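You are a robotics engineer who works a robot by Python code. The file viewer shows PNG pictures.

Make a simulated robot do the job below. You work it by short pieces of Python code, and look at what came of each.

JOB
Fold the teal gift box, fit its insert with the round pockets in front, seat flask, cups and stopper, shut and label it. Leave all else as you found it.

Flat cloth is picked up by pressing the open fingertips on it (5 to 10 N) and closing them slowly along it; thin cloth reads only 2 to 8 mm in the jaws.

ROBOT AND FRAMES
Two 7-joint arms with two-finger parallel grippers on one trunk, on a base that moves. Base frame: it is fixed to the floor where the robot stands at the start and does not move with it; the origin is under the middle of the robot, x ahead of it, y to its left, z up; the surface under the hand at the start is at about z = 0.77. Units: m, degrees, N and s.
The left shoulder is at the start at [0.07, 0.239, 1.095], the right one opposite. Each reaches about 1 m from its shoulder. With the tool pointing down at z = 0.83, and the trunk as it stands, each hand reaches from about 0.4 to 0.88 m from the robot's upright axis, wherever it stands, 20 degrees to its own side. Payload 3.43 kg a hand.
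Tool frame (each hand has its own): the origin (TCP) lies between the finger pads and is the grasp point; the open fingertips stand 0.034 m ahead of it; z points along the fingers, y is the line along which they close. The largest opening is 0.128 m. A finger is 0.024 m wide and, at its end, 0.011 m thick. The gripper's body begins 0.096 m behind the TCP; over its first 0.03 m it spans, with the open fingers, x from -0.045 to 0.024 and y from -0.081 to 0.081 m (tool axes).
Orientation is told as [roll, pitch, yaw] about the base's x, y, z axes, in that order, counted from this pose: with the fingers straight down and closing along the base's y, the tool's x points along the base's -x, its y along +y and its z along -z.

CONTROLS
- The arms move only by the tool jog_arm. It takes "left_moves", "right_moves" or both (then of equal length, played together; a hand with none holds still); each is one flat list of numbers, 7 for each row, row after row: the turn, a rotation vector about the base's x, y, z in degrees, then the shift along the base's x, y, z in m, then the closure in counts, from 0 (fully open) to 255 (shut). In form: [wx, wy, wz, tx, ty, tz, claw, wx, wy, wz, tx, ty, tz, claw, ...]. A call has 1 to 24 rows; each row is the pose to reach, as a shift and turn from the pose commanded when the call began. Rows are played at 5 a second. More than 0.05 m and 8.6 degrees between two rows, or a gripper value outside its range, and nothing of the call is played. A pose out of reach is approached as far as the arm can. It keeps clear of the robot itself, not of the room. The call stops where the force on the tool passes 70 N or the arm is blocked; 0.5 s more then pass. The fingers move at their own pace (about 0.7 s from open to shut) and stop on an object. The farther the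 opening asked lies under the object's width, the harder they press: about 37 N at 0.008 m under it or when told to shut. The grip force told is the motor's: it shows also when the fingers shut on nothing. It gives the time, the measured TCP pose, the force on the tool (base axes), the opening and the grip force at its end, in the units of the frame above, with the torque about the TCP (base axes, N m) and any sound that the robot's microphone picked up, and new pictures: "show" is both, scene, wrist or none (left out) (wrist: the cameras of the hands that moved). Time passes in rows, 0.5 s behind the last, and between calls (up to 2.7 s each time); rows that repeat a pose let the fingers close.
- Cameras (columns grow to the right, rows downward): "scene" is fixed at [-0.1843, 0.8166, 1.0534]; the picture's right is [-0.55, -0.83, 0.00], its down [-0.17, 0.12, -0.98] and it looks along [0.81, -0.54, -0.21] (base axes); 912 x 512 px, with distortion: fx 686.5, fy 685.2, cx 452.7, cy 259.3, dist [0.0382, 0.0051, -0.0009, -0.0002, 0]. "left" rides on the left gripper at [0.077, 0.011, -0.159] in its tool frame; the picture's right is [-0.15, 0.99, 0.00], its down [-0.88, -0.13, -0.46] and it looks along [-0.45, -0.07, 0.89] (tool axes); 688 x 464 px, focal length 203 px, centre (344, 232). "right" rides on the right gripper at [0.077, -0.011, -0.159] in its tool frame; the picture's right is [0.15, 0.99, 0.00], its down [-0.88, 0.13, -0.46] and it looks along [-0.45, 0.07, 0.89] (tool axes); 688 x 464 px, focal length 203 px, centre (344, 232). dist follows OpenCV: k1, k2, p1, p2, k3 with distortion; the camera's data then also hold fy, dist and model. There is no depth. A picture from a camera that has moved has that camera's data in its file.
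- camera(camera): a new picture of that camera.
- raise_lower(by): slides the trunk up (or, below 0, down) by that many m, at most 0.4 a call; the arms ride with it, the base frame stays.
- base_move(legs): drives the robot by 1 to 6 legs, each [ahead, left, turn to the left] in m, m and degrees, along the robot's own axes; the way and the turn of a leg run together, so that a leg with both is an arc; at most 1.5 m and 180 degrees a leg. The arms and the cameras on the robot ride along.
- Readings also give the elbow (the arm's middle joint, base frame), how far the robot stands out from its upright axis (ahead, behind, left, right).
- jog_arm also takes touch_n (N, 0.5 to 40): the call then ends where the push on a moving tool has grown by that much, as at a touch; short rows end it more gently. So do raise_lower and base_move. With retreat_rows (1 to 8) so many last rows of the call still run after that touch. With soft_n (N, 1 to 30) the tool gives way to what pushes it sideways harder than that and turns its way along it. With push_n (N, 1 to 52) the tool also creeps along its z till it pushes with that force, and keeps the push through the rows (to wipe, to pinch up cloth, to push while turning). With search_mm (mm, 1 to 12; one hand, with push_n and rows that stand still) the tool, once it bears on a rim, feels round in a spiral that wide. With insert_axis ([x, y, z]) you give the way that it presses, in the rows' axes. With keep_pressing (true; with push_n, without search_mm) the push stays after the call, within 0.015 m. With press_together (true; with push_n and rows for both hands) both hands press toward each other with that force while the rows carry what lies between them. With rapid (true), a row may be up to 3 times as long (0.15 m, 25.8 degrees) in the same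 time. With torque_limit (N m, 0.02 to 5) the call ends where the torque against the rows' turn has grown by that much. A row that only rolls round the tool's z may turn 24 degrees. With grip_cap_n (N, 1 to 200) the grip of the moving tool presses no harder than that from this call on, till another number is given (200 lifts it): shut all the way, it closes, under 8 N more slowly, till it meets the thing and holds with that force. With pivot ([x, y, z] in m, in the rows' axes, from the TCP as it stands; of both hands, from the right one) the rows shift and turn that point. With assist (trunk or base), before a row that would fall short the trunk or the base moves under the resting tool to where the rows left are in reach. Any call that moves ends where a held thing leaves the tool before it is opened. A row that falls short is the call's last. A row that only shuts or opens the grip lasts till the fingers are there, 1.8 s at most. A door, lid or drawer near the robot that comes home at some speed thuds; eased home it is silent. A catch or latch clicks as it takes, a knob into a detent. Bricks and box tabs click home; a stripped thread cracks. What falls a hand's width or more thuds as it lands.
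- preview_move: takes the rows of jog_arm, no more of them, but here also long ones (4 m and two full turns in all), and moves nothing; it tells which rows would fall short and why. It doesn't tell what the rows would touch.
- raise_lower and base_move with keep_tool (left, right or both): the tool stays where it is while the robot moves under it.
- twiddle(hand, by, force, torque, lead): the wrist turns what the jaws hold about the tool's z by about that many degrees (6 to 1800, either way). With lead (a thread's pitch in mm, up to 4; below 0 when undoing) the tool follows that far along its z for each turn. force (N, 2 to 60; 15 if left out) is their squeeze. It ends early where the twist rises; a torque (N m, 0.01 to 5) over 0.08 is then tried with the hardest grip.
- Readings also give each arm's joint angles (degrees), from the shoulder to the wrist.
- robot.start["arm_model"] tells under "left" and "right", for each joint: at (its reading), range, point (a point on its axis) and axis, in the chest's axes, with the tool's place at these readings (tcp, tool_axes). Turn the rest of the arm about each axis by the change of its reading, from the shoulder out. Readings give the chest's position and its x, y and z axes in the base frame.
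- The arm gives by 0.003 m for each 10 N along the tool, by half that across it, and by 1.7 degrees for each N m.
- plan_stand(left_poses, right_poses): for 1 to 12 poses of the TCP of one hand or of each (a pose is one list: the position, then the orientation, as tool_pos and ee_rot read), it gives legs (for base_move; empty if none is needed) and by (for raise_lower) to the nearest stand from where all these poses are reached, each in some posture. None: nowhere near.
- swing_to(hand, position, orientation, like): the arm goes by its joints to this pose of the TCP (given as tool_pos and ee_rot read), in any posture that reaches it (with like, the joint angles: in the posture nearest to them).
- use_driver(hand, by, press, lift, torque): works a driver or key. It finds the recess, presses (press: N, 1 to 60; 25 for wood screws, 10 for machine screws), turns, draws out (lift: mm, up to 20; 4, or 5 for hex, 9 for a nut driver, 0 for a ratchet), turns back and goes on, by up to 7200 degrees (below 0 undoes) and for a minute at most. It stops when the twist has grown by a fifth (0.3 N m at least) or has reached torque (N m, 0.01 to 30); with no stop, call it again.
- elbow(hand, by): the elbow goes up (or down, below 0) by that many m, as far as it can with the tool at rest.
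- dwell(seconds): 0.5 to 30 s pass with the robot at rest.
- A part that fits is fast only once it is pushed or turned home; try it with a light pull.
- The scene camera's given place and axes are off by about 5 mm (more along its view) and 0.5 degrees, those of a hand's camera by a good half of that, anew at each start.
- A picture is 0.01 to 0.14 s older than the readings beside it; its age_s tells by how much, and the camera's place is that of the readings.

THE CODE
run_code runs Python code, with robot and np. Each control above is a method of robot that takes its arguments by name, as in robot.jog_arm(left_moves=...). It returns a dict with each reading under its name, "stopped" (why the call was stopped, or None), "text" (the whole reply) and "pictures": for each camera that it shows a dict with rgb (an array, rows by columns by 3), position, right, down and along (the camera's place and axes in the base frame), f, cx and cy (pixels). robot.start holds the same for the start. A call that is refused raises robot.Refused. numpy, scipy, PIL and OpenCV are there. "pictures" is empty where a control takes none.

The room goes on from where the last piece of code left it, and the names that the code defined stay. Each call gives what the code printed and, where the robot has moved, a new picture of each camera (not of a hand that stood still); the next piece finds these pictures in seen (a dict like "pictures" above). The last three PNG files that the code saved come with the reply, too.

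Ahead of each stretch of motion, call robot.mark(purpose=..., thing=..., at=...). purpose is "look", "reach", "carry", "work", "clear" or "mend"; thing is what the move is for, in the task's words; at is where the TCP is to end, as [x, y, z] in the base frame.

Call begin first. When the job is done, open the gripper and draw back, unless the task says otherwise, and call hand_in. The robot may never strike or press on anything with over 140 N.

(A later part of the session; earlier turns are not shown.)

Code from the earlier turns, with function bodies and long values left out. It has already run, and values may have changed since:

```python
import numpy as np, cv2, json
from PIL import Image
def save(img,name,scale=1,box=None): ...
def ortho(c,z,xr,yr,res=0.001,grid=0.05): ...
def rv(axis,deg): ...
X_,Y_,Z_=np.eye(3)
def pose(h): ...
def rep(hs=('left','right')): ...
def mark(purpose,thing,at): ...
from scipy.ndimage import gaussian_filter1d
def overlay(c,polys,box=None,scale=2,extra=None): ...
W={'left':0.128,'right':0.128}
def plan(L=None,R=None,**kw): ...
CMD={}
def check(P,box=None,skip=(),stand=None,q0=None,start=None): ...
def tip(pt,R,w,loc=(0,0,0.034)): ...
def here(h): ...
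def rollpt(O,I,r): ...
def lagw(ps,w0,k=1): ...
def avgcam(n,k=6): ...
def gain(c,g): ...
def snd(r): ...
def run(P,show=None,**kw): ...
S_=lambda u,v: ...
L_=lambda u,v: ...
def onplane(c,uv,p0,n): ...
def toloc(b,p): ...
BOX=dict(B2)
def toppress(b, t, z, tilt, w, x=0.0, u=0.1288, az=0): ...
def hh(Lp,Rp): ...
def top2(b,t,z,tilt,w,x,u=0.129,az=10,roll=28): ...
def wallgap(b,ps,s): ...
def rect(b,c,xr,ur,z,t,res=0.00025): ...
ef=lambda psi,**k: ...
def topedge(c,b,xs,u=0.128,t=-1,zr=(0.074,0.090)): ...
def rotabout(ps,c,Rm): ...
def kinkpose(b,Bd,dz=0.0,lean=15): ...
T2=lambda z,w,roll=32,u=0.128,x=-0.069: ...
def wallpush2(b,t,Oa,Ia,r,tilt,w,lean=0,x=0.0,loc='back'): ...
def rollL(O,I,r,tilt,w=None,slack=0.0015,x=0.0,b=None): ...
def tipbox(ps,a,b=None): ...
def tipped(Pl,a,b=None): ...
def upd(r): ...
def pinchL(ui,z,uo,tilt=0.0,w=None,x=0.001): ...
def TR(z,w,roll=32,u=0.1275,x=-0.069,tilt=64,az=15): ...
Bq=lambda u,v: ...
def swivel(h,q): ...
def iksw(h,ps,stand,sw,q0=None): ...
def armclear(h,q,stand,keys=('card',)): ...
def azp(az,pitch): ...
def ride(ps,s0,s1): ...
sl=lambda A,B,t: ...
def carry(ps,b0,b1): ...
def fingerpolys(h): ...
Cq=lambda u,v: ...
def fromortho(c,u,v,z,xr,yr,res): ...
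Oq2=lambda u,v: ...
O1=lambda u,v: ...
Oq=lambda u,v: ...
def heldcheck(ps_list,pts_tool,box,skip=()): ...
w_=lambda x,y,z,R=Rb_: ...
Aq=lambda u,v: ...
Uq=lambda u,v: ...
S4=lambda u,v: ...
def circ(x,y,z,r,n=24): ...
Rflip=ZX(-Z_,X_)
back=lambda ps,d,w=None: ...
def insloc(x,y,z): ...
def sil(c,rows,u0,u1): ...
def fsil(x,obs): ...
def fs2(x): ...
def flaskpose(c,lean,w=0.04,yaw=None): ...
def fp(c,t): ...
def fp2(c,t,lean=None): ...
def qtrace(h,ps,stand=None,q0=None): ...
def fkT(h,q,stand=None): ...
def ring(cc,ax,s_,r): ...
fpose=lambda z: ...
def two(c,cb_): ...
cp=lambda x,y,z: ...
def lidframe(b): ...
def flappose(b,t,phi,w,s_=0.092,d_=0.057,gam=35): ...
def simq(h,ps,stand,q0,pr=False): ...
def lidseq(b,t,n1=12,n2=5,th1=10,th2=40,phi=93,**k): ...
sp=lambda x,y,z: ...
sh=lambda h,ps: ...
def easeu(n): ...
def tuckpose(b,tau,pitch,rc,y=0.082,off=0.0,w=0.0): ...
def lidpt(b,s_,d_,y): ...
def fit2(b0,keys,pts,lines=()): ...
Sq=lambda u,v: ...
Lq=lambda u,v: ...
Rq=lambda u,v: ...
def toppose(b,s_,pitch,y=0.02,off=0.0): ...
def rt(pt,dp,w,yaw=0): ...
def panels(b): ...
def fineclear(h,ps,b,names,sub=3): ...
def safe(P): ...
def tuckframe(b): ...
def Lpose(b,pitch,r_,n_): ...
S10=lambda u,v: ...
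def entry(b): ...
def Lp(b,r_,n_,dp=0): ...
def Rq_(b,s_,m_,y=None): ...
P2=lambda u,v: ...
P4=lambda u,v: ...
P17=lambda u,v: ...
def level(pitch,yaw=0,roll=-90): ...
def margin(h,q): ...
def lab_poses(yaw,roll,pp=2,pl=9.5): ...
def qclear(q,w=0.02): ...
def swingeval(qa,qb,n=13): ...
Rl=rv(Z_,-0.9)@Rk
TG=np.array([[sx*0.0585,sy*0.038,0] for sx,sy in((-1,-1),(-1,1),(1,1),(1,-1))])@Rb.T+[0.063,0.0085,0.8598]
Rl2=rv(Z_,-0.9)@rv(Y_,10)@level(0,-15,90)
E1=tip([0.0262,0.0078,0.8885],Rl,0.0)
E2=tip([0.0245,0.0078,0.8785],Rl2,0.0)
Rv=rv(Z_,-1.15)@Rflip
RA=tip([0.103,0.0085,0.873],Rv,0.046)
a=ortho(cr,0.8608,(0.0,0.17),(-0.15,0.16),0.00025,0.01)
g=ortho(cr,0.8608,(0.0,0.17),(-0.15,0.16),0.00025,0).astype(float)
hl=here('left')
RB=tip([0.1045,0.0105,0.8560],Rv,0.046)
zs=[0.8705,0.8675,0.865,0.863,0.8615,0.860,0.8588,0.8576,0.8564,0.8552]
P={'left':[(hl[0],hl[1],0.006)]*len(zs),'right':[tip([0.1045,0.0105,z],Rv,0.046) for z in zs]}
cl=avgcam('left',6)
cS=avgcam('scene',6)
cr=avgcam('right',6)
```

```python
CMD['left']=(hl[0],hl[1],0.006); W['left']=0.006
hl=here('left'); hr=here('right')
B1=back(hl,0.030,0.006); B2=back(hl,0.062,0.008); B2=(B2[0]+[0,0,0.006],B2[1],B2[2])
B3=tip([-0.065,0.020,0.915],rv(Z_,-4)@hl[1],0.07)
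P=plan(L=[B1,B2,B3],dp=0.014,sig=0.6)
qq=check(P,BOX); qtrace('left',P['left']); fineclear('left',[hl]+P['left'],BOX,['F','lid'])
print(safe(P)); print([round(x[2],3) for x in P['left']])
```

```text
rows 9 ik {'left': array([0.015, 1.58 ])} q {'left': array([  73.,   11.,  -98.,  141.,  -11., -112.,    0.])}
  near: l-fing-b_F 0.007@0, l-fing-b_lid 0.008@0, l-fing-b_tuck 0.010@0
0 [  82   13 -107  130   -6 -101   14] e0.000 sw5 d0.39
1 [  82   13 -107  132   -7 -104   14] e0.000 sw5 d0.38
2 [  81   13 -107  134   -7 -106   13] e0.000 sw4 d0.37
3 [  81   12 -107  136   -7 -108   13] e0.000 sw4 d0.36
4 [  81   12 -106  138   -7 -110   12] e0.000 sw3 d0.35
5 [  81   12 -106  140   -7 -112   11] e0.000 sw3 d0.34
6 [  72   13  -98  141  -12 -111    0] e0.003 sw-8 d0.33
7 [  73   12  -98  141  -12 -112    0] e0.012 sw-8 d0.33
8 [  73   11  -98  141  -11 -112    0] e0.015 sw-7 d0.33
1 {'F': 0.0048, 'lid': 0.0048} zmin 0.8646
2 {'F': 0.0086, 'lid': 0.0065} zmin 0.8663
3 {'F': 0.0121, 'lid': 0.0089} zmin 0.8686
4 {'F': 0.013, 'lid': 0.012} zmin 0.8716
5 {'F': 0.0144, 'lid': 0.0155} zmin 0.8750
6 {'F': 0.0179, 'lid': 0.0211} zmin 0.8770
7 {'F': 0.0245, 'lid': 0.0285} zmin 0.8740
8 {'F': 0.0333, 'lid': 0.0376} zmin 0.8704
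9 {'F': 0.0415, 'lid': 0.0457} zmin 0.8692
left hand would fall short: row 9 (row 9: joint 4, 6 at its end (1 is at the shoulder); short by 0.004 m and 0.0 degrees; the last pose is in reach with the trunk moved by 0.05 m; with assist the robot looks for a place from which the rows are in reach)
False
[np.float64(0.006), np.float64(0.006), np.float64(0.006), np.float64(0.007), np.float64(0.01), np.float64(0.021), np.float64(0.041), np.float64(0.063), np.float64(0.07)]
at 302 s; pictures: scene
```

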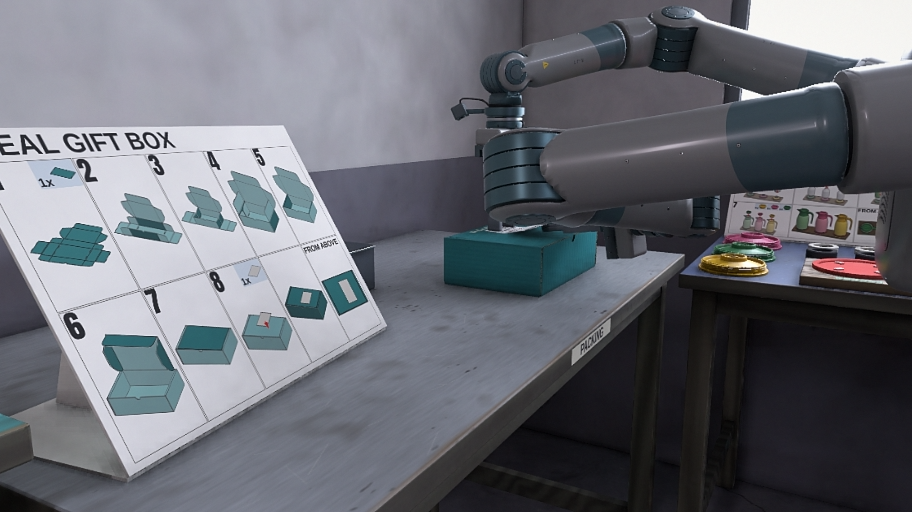

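```python
B1=back(hl,0.030,0.006); B2=back(hl,0.058,0.018); B2=(B2[0]+[0,0,0.010],B2[1],B2[2])
P=plan(L=[B1,B2],dp=0.012,sig=0.6)
P['right']=[(hr[0]-[0,0,0.0022],hr[1],hr[2])]*len(P['left'])
qq=check(P,BOX); fineclear('left',[hl]+P['left'],BOX,['F','lid']); print([round(float(x[2]),3) for x in P['left']])
assert safe(P)
mark('clear','label',B2[0])
r=run(P); rep()
cl=avgcam('left',6); cS=avgcam('scene',6); cr=avgcam('right',6)
for h in W:
    p,R=pose(h); print(h,'tip',(p+R@[0,0,0.034]).round(4))
save(overlay(cl,{'l':TG},(220,100,420,280),5),'l.png'); save(cS['rgb'],'s.png',5,(430,180,630,300)); save(overlay(cr,{'l':TG},(220,120,520,300),4),'r.png')
```

```text
rows 7 ik {'left': array([0.   , 0.003]), 'right': array([0., 0.])} q {'left': array([  81.,   12., -106.,  138.,   -7., -111.,   11.]), 'right': array([ 111.,   14., -117.,   74.,  -64.,   76.,   54.])}
  near: r-fing-b_lid 0.001@0, l-fing-b_F 0.006@0, l-fing-b_lid 0.007@0, l-fing-b_tuck 0.009@0, r-fing-b_B 0.030@0
1 {'F': 0.0048, 'lid': 0.0047} zmin 0.8645
2 {'F': 0.007, 'lid': 0.0061} zmin 0.8659
3 {'F': 0.0118, 'lid': 0.0079} zmin 0.8676
4 {'F': 0.0122, 'lid': 0.0101} zmin 0.8697
5 {'F': 0.0131, 'lid': 0.0127} zmin 0.8723
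6 {'F': 0.0144, 'lid': 0.0156} zmin 0.8751
7 {'F': 0.0168, 'lid': 0.0195} zmin 0.8773
[0.006, 0.006, 0.007, 0.009, 0.013, 0.017, 0.018]
every row is in reach
t 304.5 stopped: None []
  l p [-0.0627  0.0347  0.9046] z [ 0.946 -0.276 -0.174] x [ 0.273  0.961 -0.04 ] F [-0.  -0.1  0.6] M [-0.01  0.02  0.  ] w 0.0183 g 0.0 q [  82.   12. -107.  139.   -6. -112.   12.]
  r p [0.1064 0.0128 0.8956] z [-0.002 -0.002 -1.   ] x [ 1.    -0.025 -0.002] F [-1.2 -0.7  6.2] M [ 0.12 -0.04 -0.01] w 0.0449 g 0.0 q [ 111.   14. -117.   74.  -64.   76.   54.]
left tip [-0.0305  0.0254  0.8987]
right tip [0.1064 0.0127 0.8616]
at 305 s; pictures: scene, left, l.png, s.png, r.png
```

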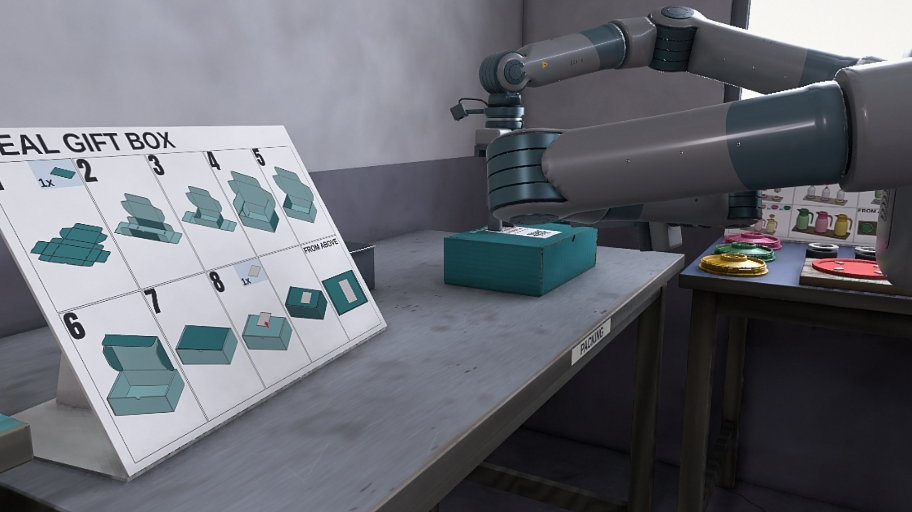

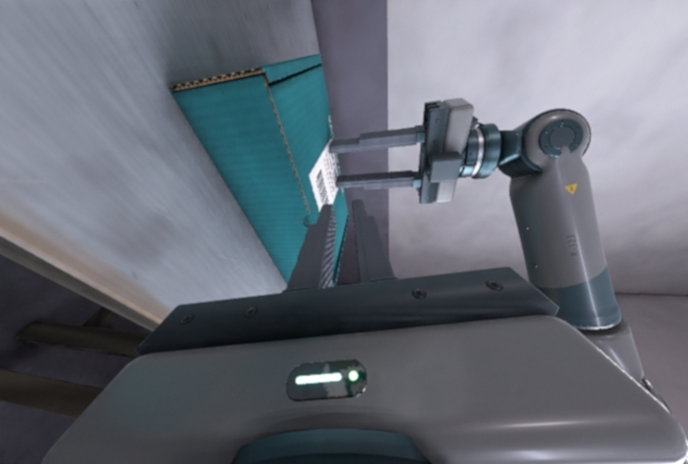

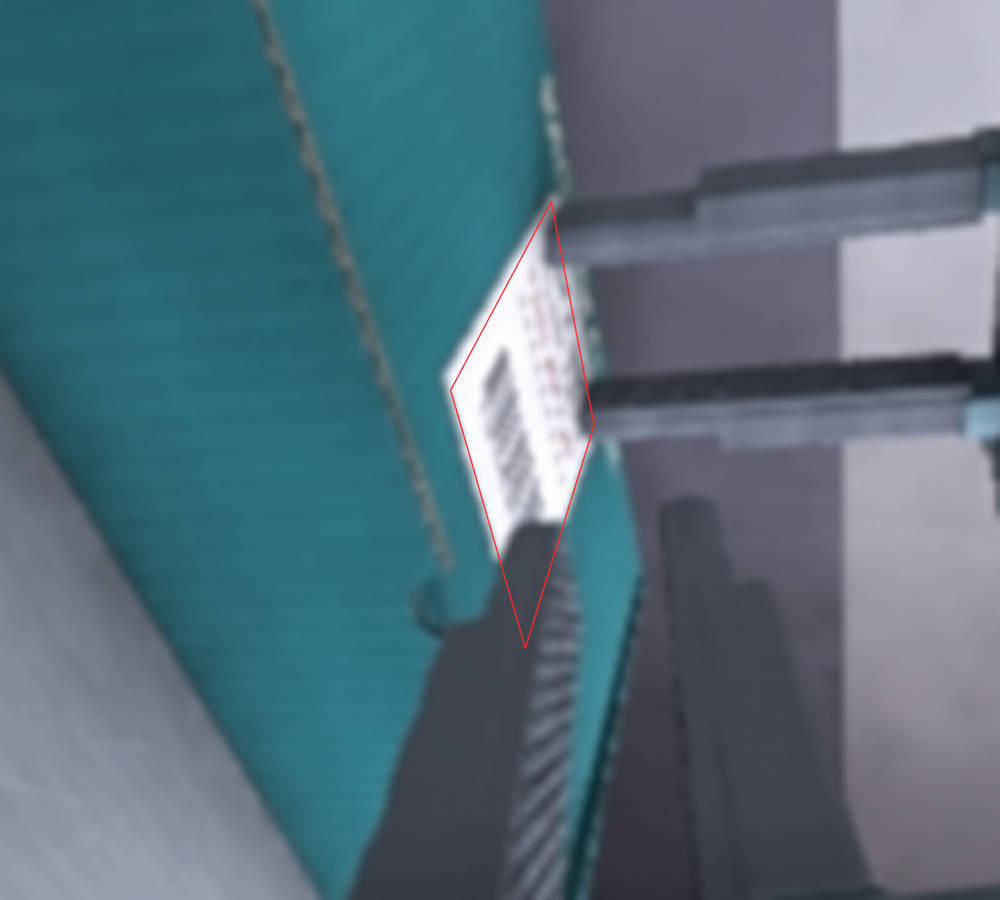

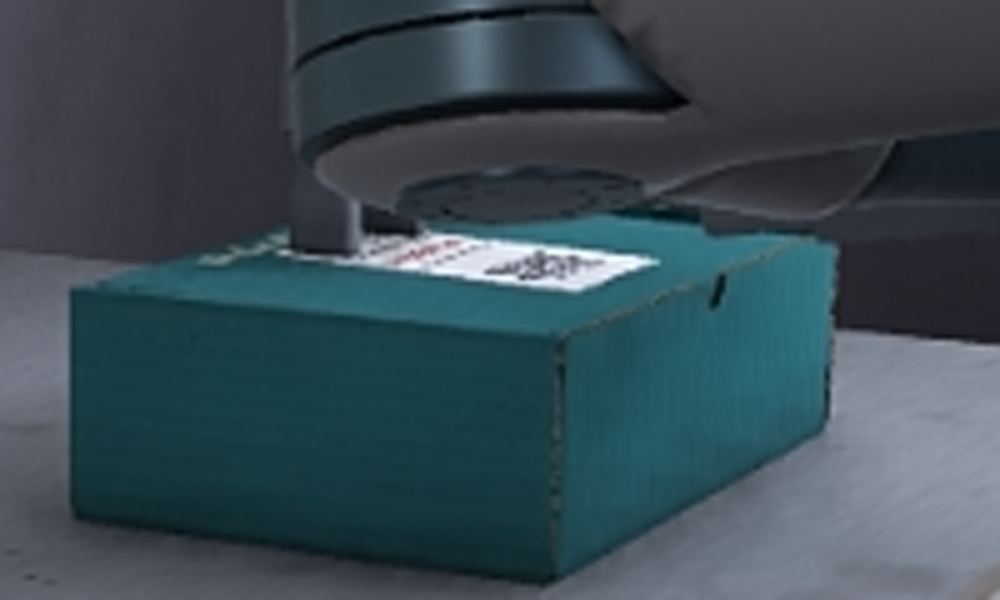

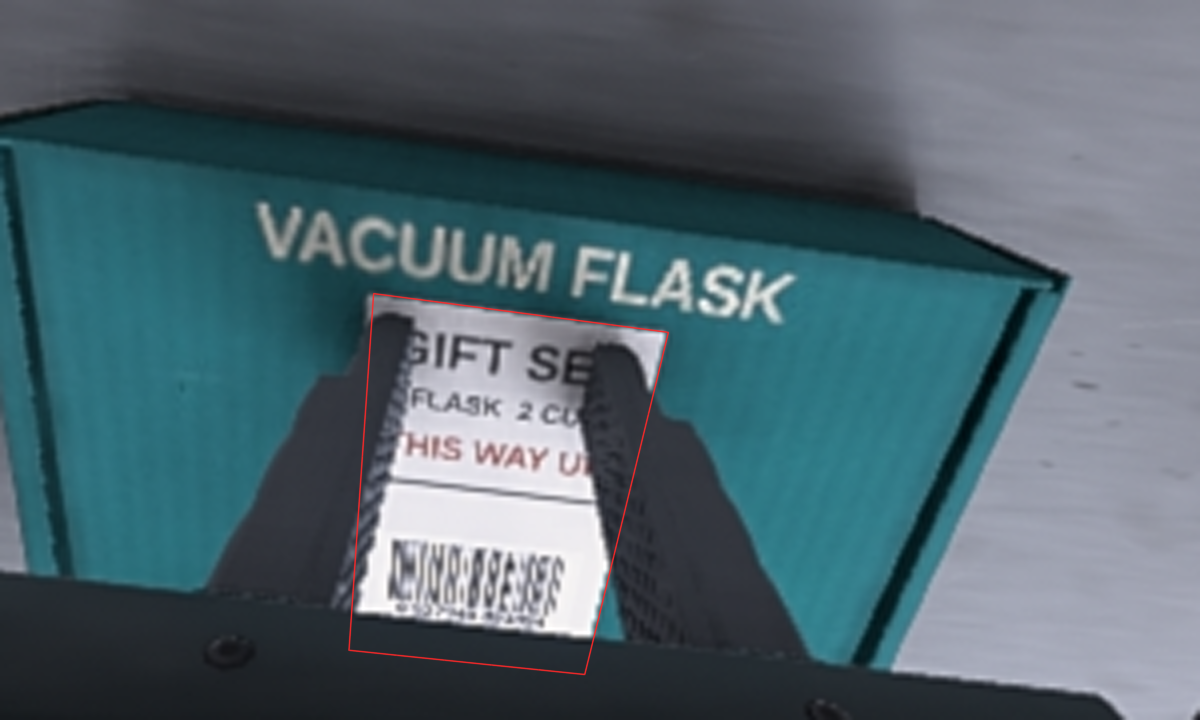

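```python
hr=here('right'); t0_=hr[0]+hr[1]@[0,0,0.034]; print(t0_)
def dab(x0,y0,x1,y1,zs,depth,w=0.046):
    return [tip(p,Rv,w) for p in ([x0,y0,zs+0.003],[x0*0.8+x1*0.2,y0*0.8+y1*0.2,zs+0.008],[x0*0.3+x1*0.7,y0*0.3+y1*0.7,zs+0.008],[x1,y1,zs+0.004],[x1,y1,zs],[x1,y1,zs-depth*0.6],[x1,y1,zs-depth],[x1,y1,zs-depth],[x1,y1,zs-depth])]
P={'right':[(hr[0]-[0,0,0.0014],hr[1],hr[2])]*2+dab(t0_[0],t0_[1],0.063,0.0105,0.8608,0.0036)}
check(P,None)
assert safe(P)
mark('work','label',P['right'][-1][0])
r=run(P); rep(('right',))
cl=avgcam('left',6); cS=avgcam('scene',6); cr=avgcam('right',6)
p,R=pose('right'); print('tip',(p+R@[0,0,0.034]).round(4))
save(cS['rgb'],'s.png',5,(430,180,630,300)); save(overlay(cr,{'l':TG},(200,80,520,300),3.5),'r.png')
```

```text
[0.1067 0.0124 0.8594]
rows 11 ik {'right': array([0., 0.])} q {'right': array([ 113.,   17., -118.,   85.,  -65.,   73.,   60.])}
  near: 
every row is in reach
  > left_mean force: [0.03, 0.53, -0.22]
  > right_mean force: [1.55, -0.34, 4.81]
t 306.8 stopped: None []
  r p [0.0617 0.0081 0.8929] z [-0.003  0.    -1.   ] x [ 1.    -0.018 -0.003] F [ 0.9 -0.2  6.2] M [-0.06 -0.07  0.02] w 0.0449 g 0.0 q [ 114.   17. -117.   86.  -65.   74.   60.]
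tip [0.0616 0.0081 0.8589]
at 307 s; pictures: scene, right, s.png, r.png
```

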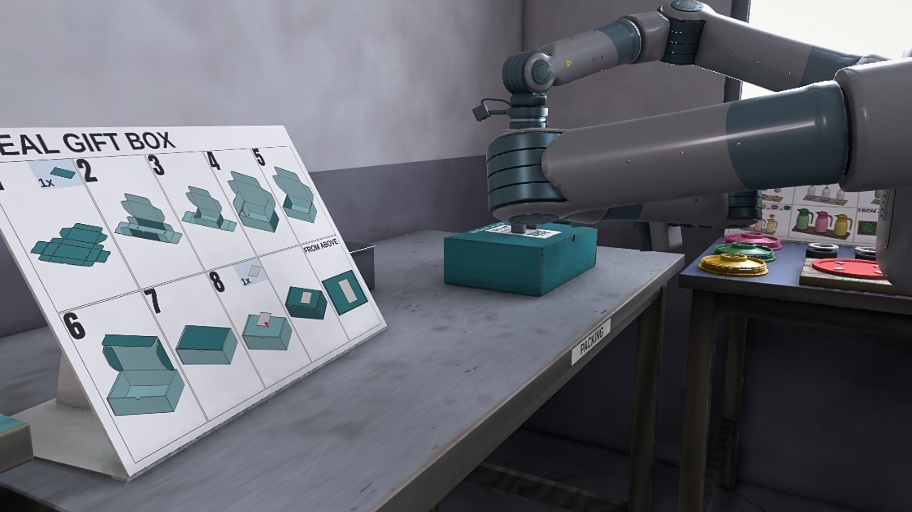

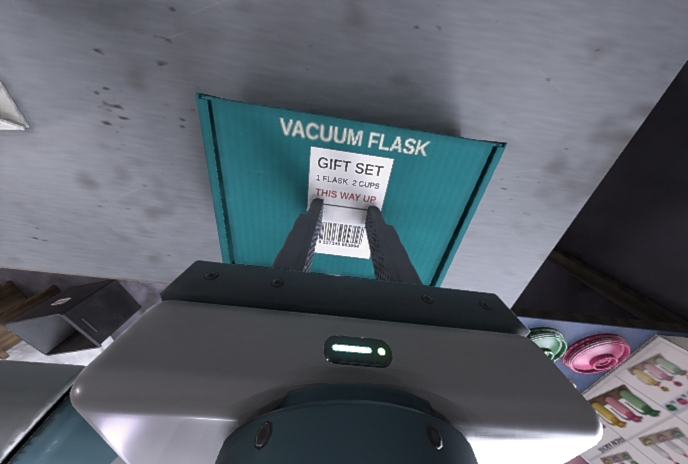

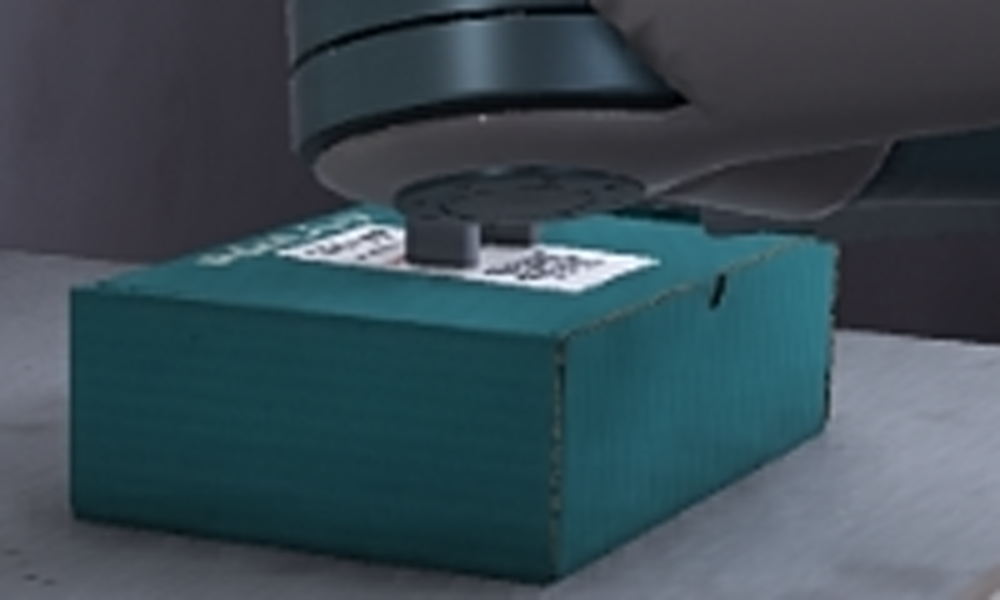

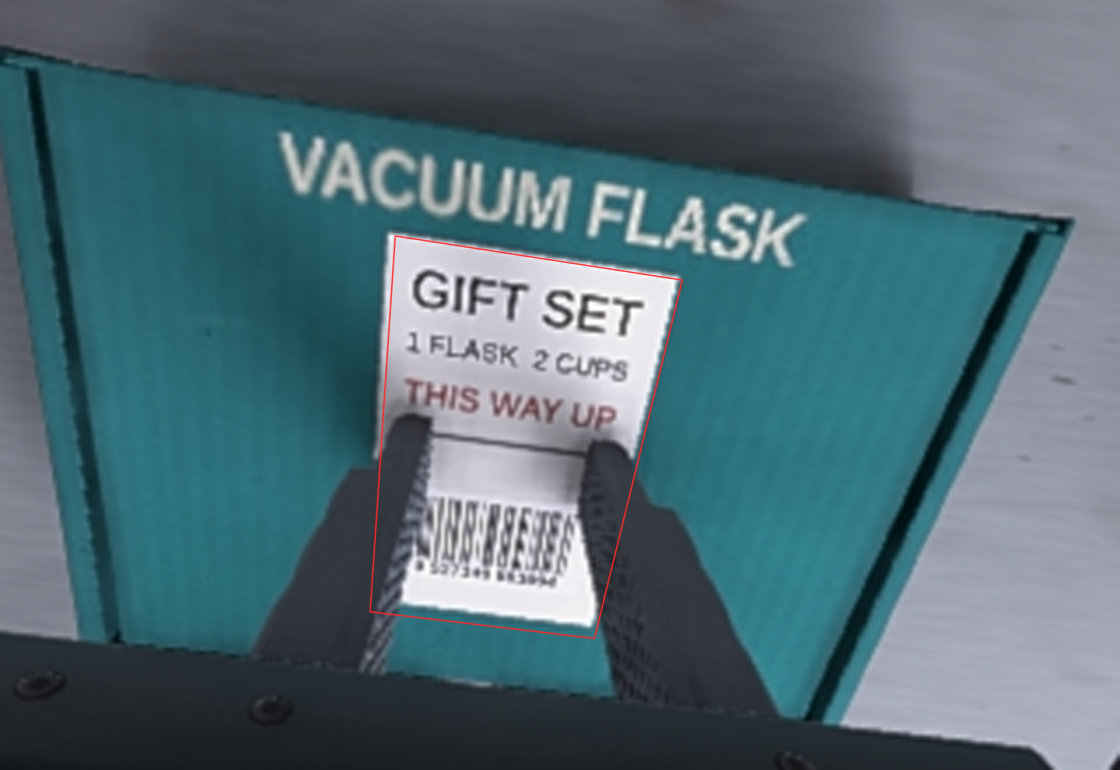

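```python
hr=here('right'); t0_=hr[0]+hr[1]@[0,0,0.034]
P={'right':[(hr[0]-[0,0,0.0015],hr[1],hr[2])]*2+dab(t0_[0],t0_[1],0.0225,0.0115,0.8585,0.0042)}
check(P,None)
assert safe(P)
mark('work','label',P['right'][-1][0])
r=run(P); rep(('right',))
cl=avgcam('left',6); cS=avgcam('scene',6); cr=avgcam('right',6); crC=cr
p,R=pose('right'); print('tip',(p+R@[0,0,0.034]).round(4))
save(cS['rgb'],'s.png',5,(430,180,630,300)); save(overlay(cr,{'l':TG},(170,20,540,290),3),'r.png'); save(cl['rgb'],'l.png',4,(160,40,440,300))
```

```text
rows 11 ik {'right': array([0., 0.])} q {'right': array([ 115.,   19., -118.,   94.,  -66.,   71.,   67.])}
  near: 
every row is in reach
off right [-0.0005 -0.0009  0.0039]
  > left_mean force: [-0.07, -0.11, -0.18]
  > right_mean force: [2.02, 0.8, 9.52]
t 309.1 stopped: None []
  r p [0.022  0.0106 0.8922] z [ 0.     0.002 -1.   ] x [ 1.    -0.018  0.   ] F [ 2.2 -0.   9.6] M [-0.08 -0.2   0.  ] w 0.0449 g 0.2 q [ 115.   19. -117.   95.  -67.   72.   67.]
tip [0.022  0.0107 0.8582]
at 309 s; pictures: scene, right, s.png, r.png, l.png
```

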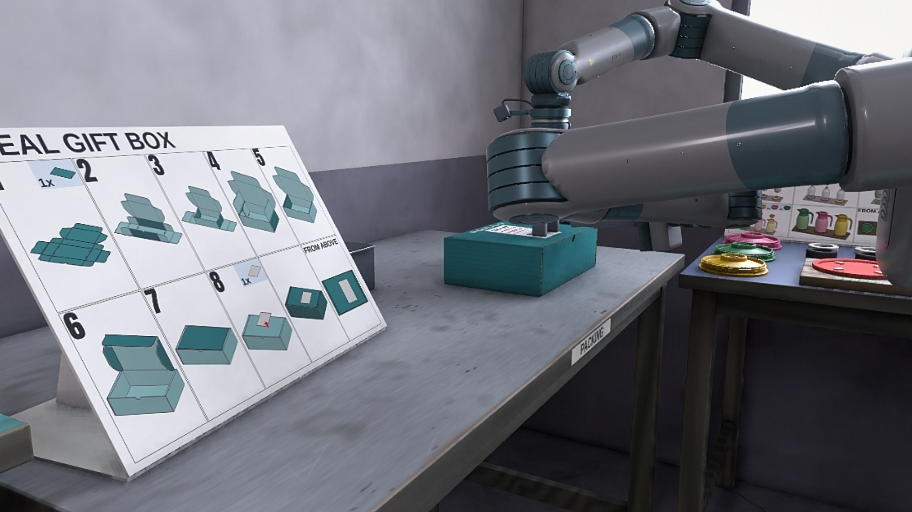

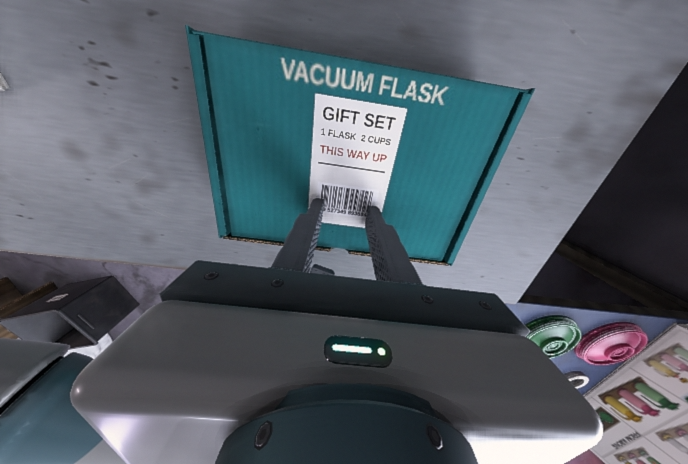

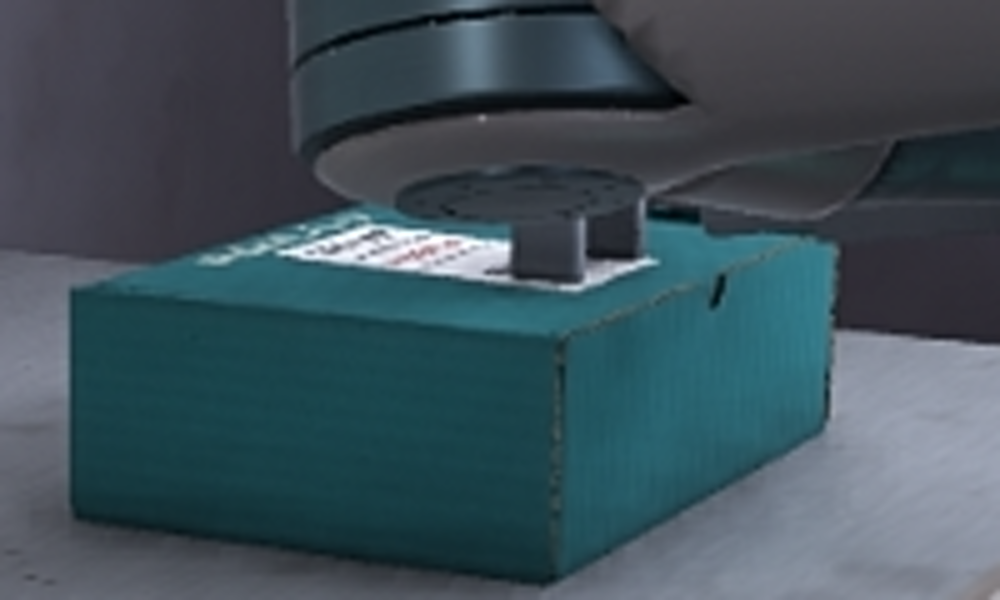

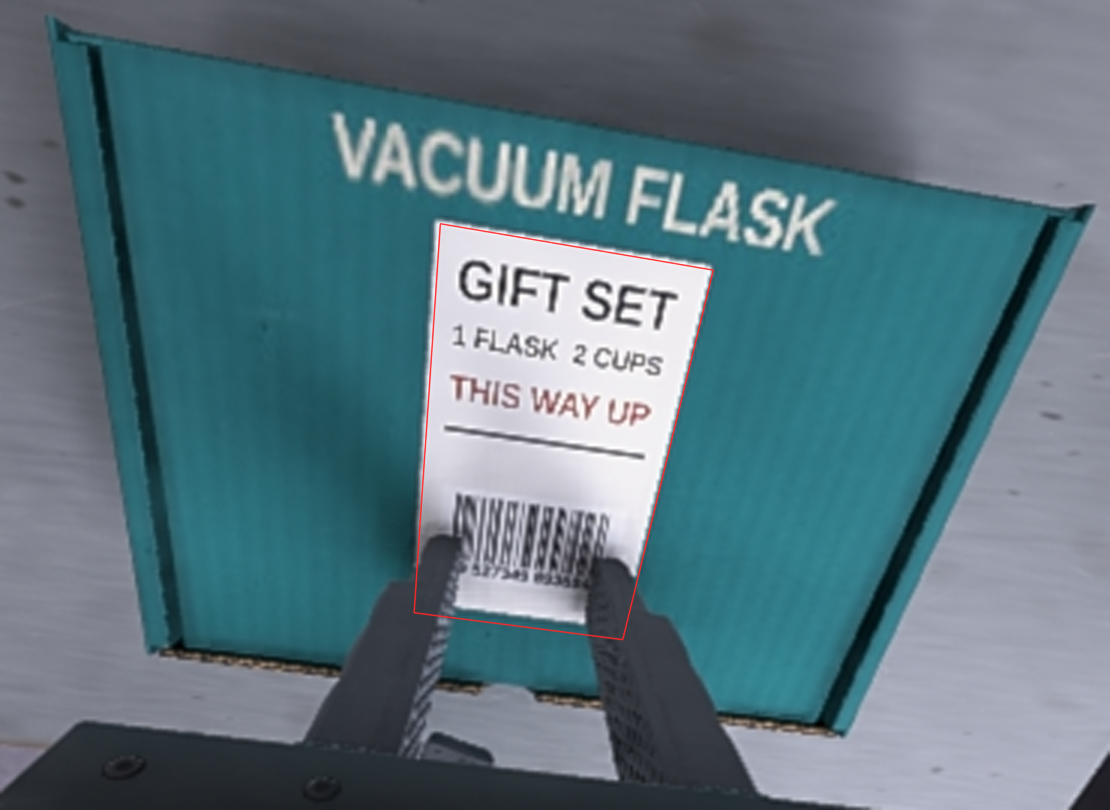

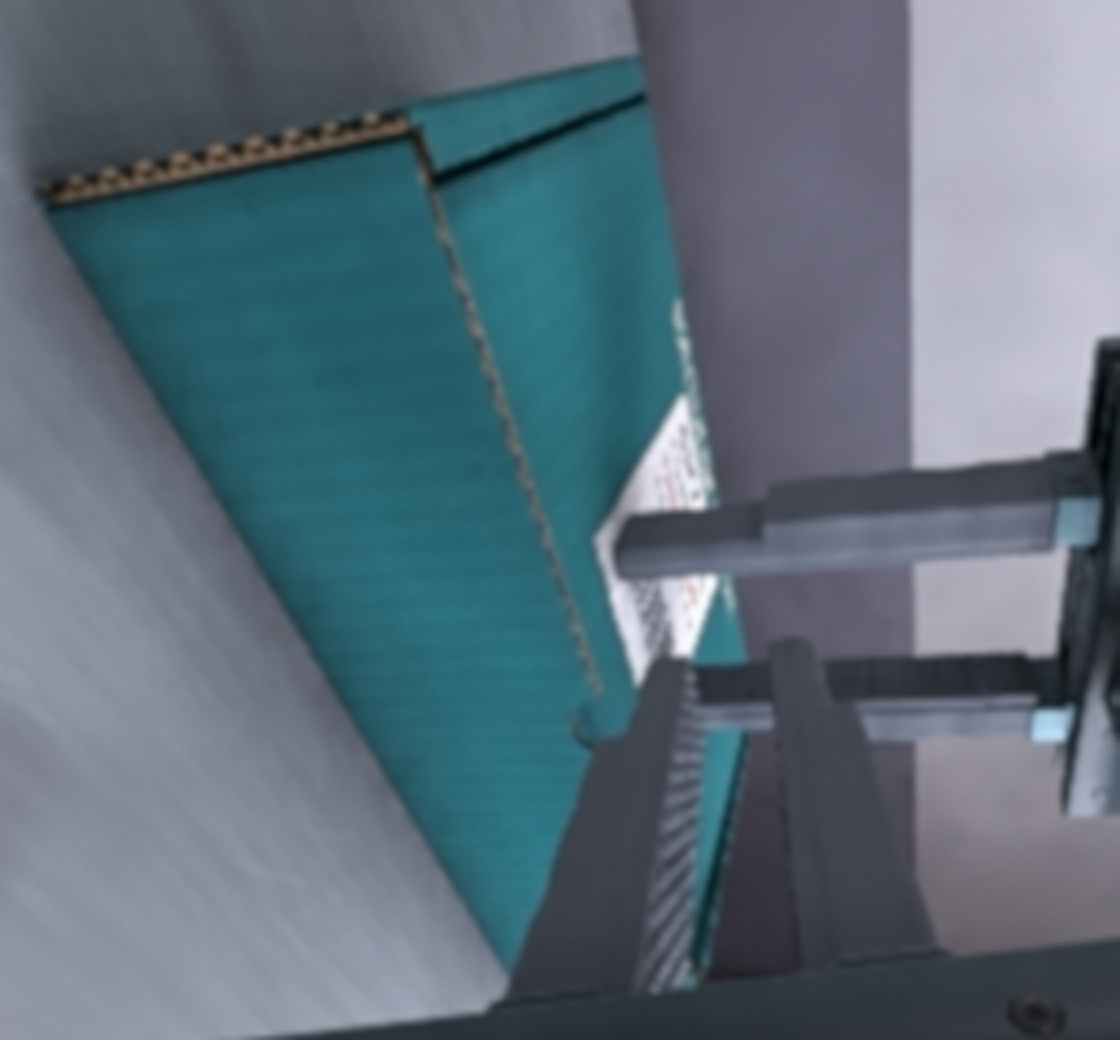

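```python
hr=here('right')
P={'right':[(hr[0]+[dx,-0.02*dx,0.0023+0.025*dx],hr[1],hr[2]) for dx in (0,0.001,0.003,0.005,0.007,0.008)]}
assert safe(P)
mark('work','label',P['right'][-1][0])
cS0=cS
r=run(P); rep(('right',))
cS=avgcam('scene',6); cr=avgcam('right',6)
p,R=pose('right'); print('tip',(p+R@[0,0,0.034]).round(4))
a=ortho(crC,0.860,(-0.04,0.17),(-0.06,0.15),0.0004,0.01); b_=ortho(cr,0.860,(-0.04,0.17),(-0.06,0.15),0.0004,0.01)
Image.fromarray(np.hstack([a,b_])).save('o.png')
save(np.vstack([cS0['rgb'][205:300,430:630],cS['rgb'][205:300,430:630]]),'s.png',5)
```

```text
every row is in reach
off right [-0.0049 -0.0032  0.0028]
t 310.7 stopped: None []
  r p [0.0256 0.0081 0.8936] z [-0.01  0.   -1.  ] x [ 1.   -0.02 -0.01] F [-3.   0.9  6.9] M [0.   0.04 0.01] w 0.045 g 0.0 q [ 115.   19. -117.   93.  -66.   72.   66.]
tip [0.0252 0.0081 0.8596]
at 311 s; pictures: scene, right, o.png, s.png
```

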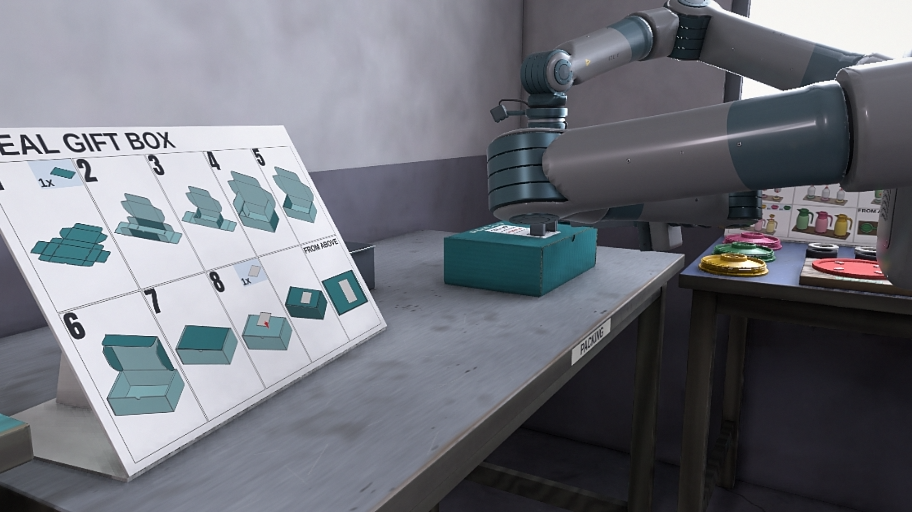

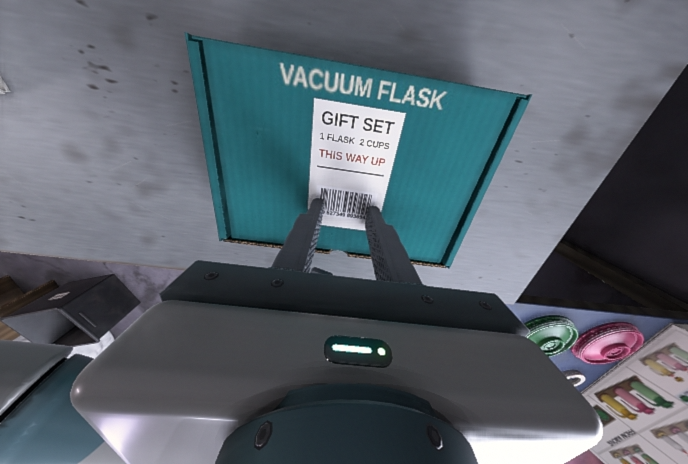

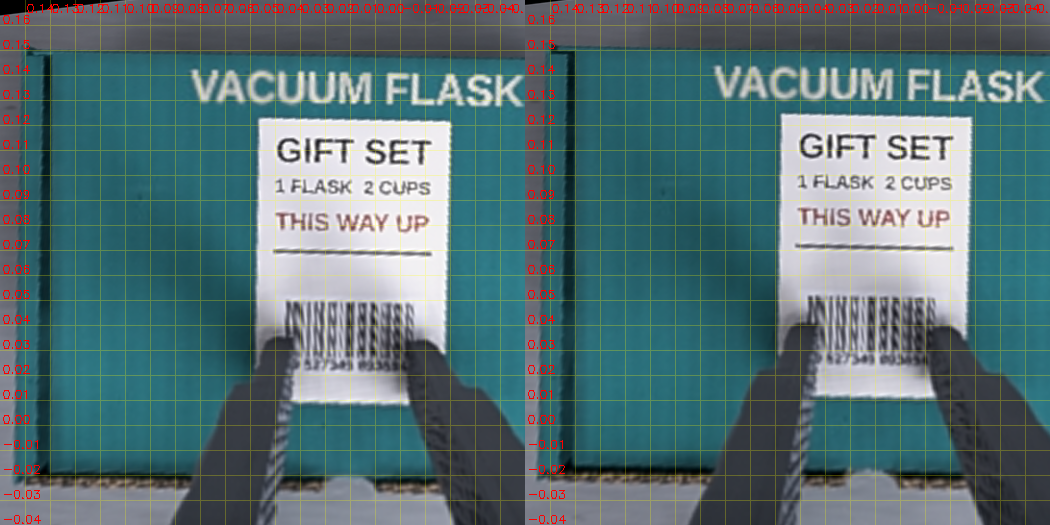

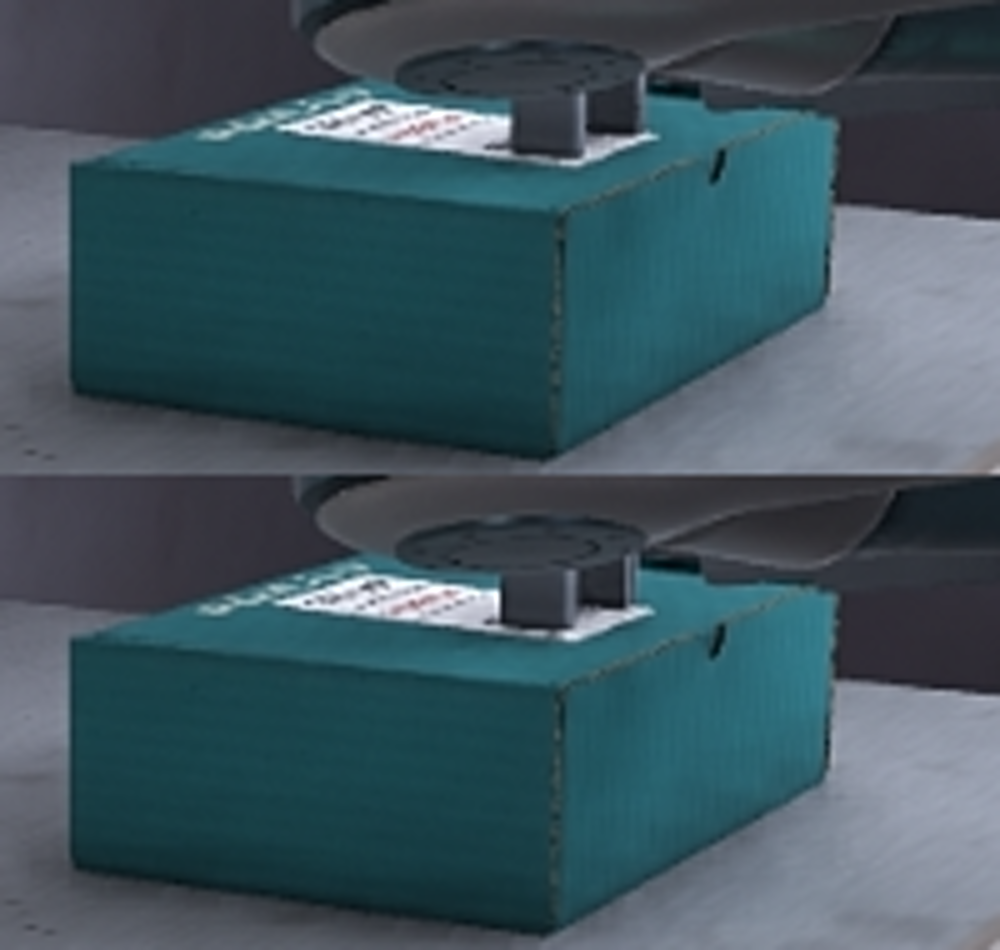

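```python
def wp(x,w): return tip([x,0.0112-0.02*(x-0.03),0.8570+0.028*(x-0.03)],Rv,w)
out=[wp(x,0.048) for x in (0.037,0.048,0.060,0.072,0.084,0.096,0.106,0.112)]
ret=[wp(0.113,0.030),wp(0.110,0.016)]+[wp(x,0.014) for x in (0.101,0.089,0.077,0.065,0.053,0.041,0.029,0.020,0.016)]
P={'right':out+ret}
check(P,None)
assert safe(P)
mark('work','label',P['right'][-1][0])
r=run(P,push_n=7); rep(('right',))
cS=avgcam('scene',6); cr=avgcam('right',6)
p,R=pose('right'); print('tip',(p+R@[0,0,0.034]).round(4))
a=ortho(crC,0.860,(-0.04,0.17),(-0.06,0.15),0.0004,0.01); b_=ortho(cr,0.860,(-0.04,0.17),(-0.06,0.15),0.0004,0.01)
Image.fromarray(np.hstack([a,b_])).save('o.png')
save(np.vstack([cS0['rgb'][205:300,430:630],cS['rgb'][205:300,430:630]]),'s.png',5)
```

```text
rows 19 ik {'right': array([0., 0.])} q {'right': array([ 115.,   19., -117.,   95.,  -67.,   71.,   68.])}
  near: lfing-r-fing 0.029@18
every row is in reach
t 315.8 stopped: None []
  r p [0.0141 0.008  0.8919] z [-0.002 -0.002 -1.   ] x [ 1.    -0.023 -0.002] F [ 2.8 -1.   5.8] M [ 0.06 -0.17 -0.06] w 0.014 g 0.0 q [ 115.   20. -116.   96.  -68.   72.   69.]
tip [0.014  0.008  0.8579]
at 316 s; pictures: scene, right, o.png, s.png
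```

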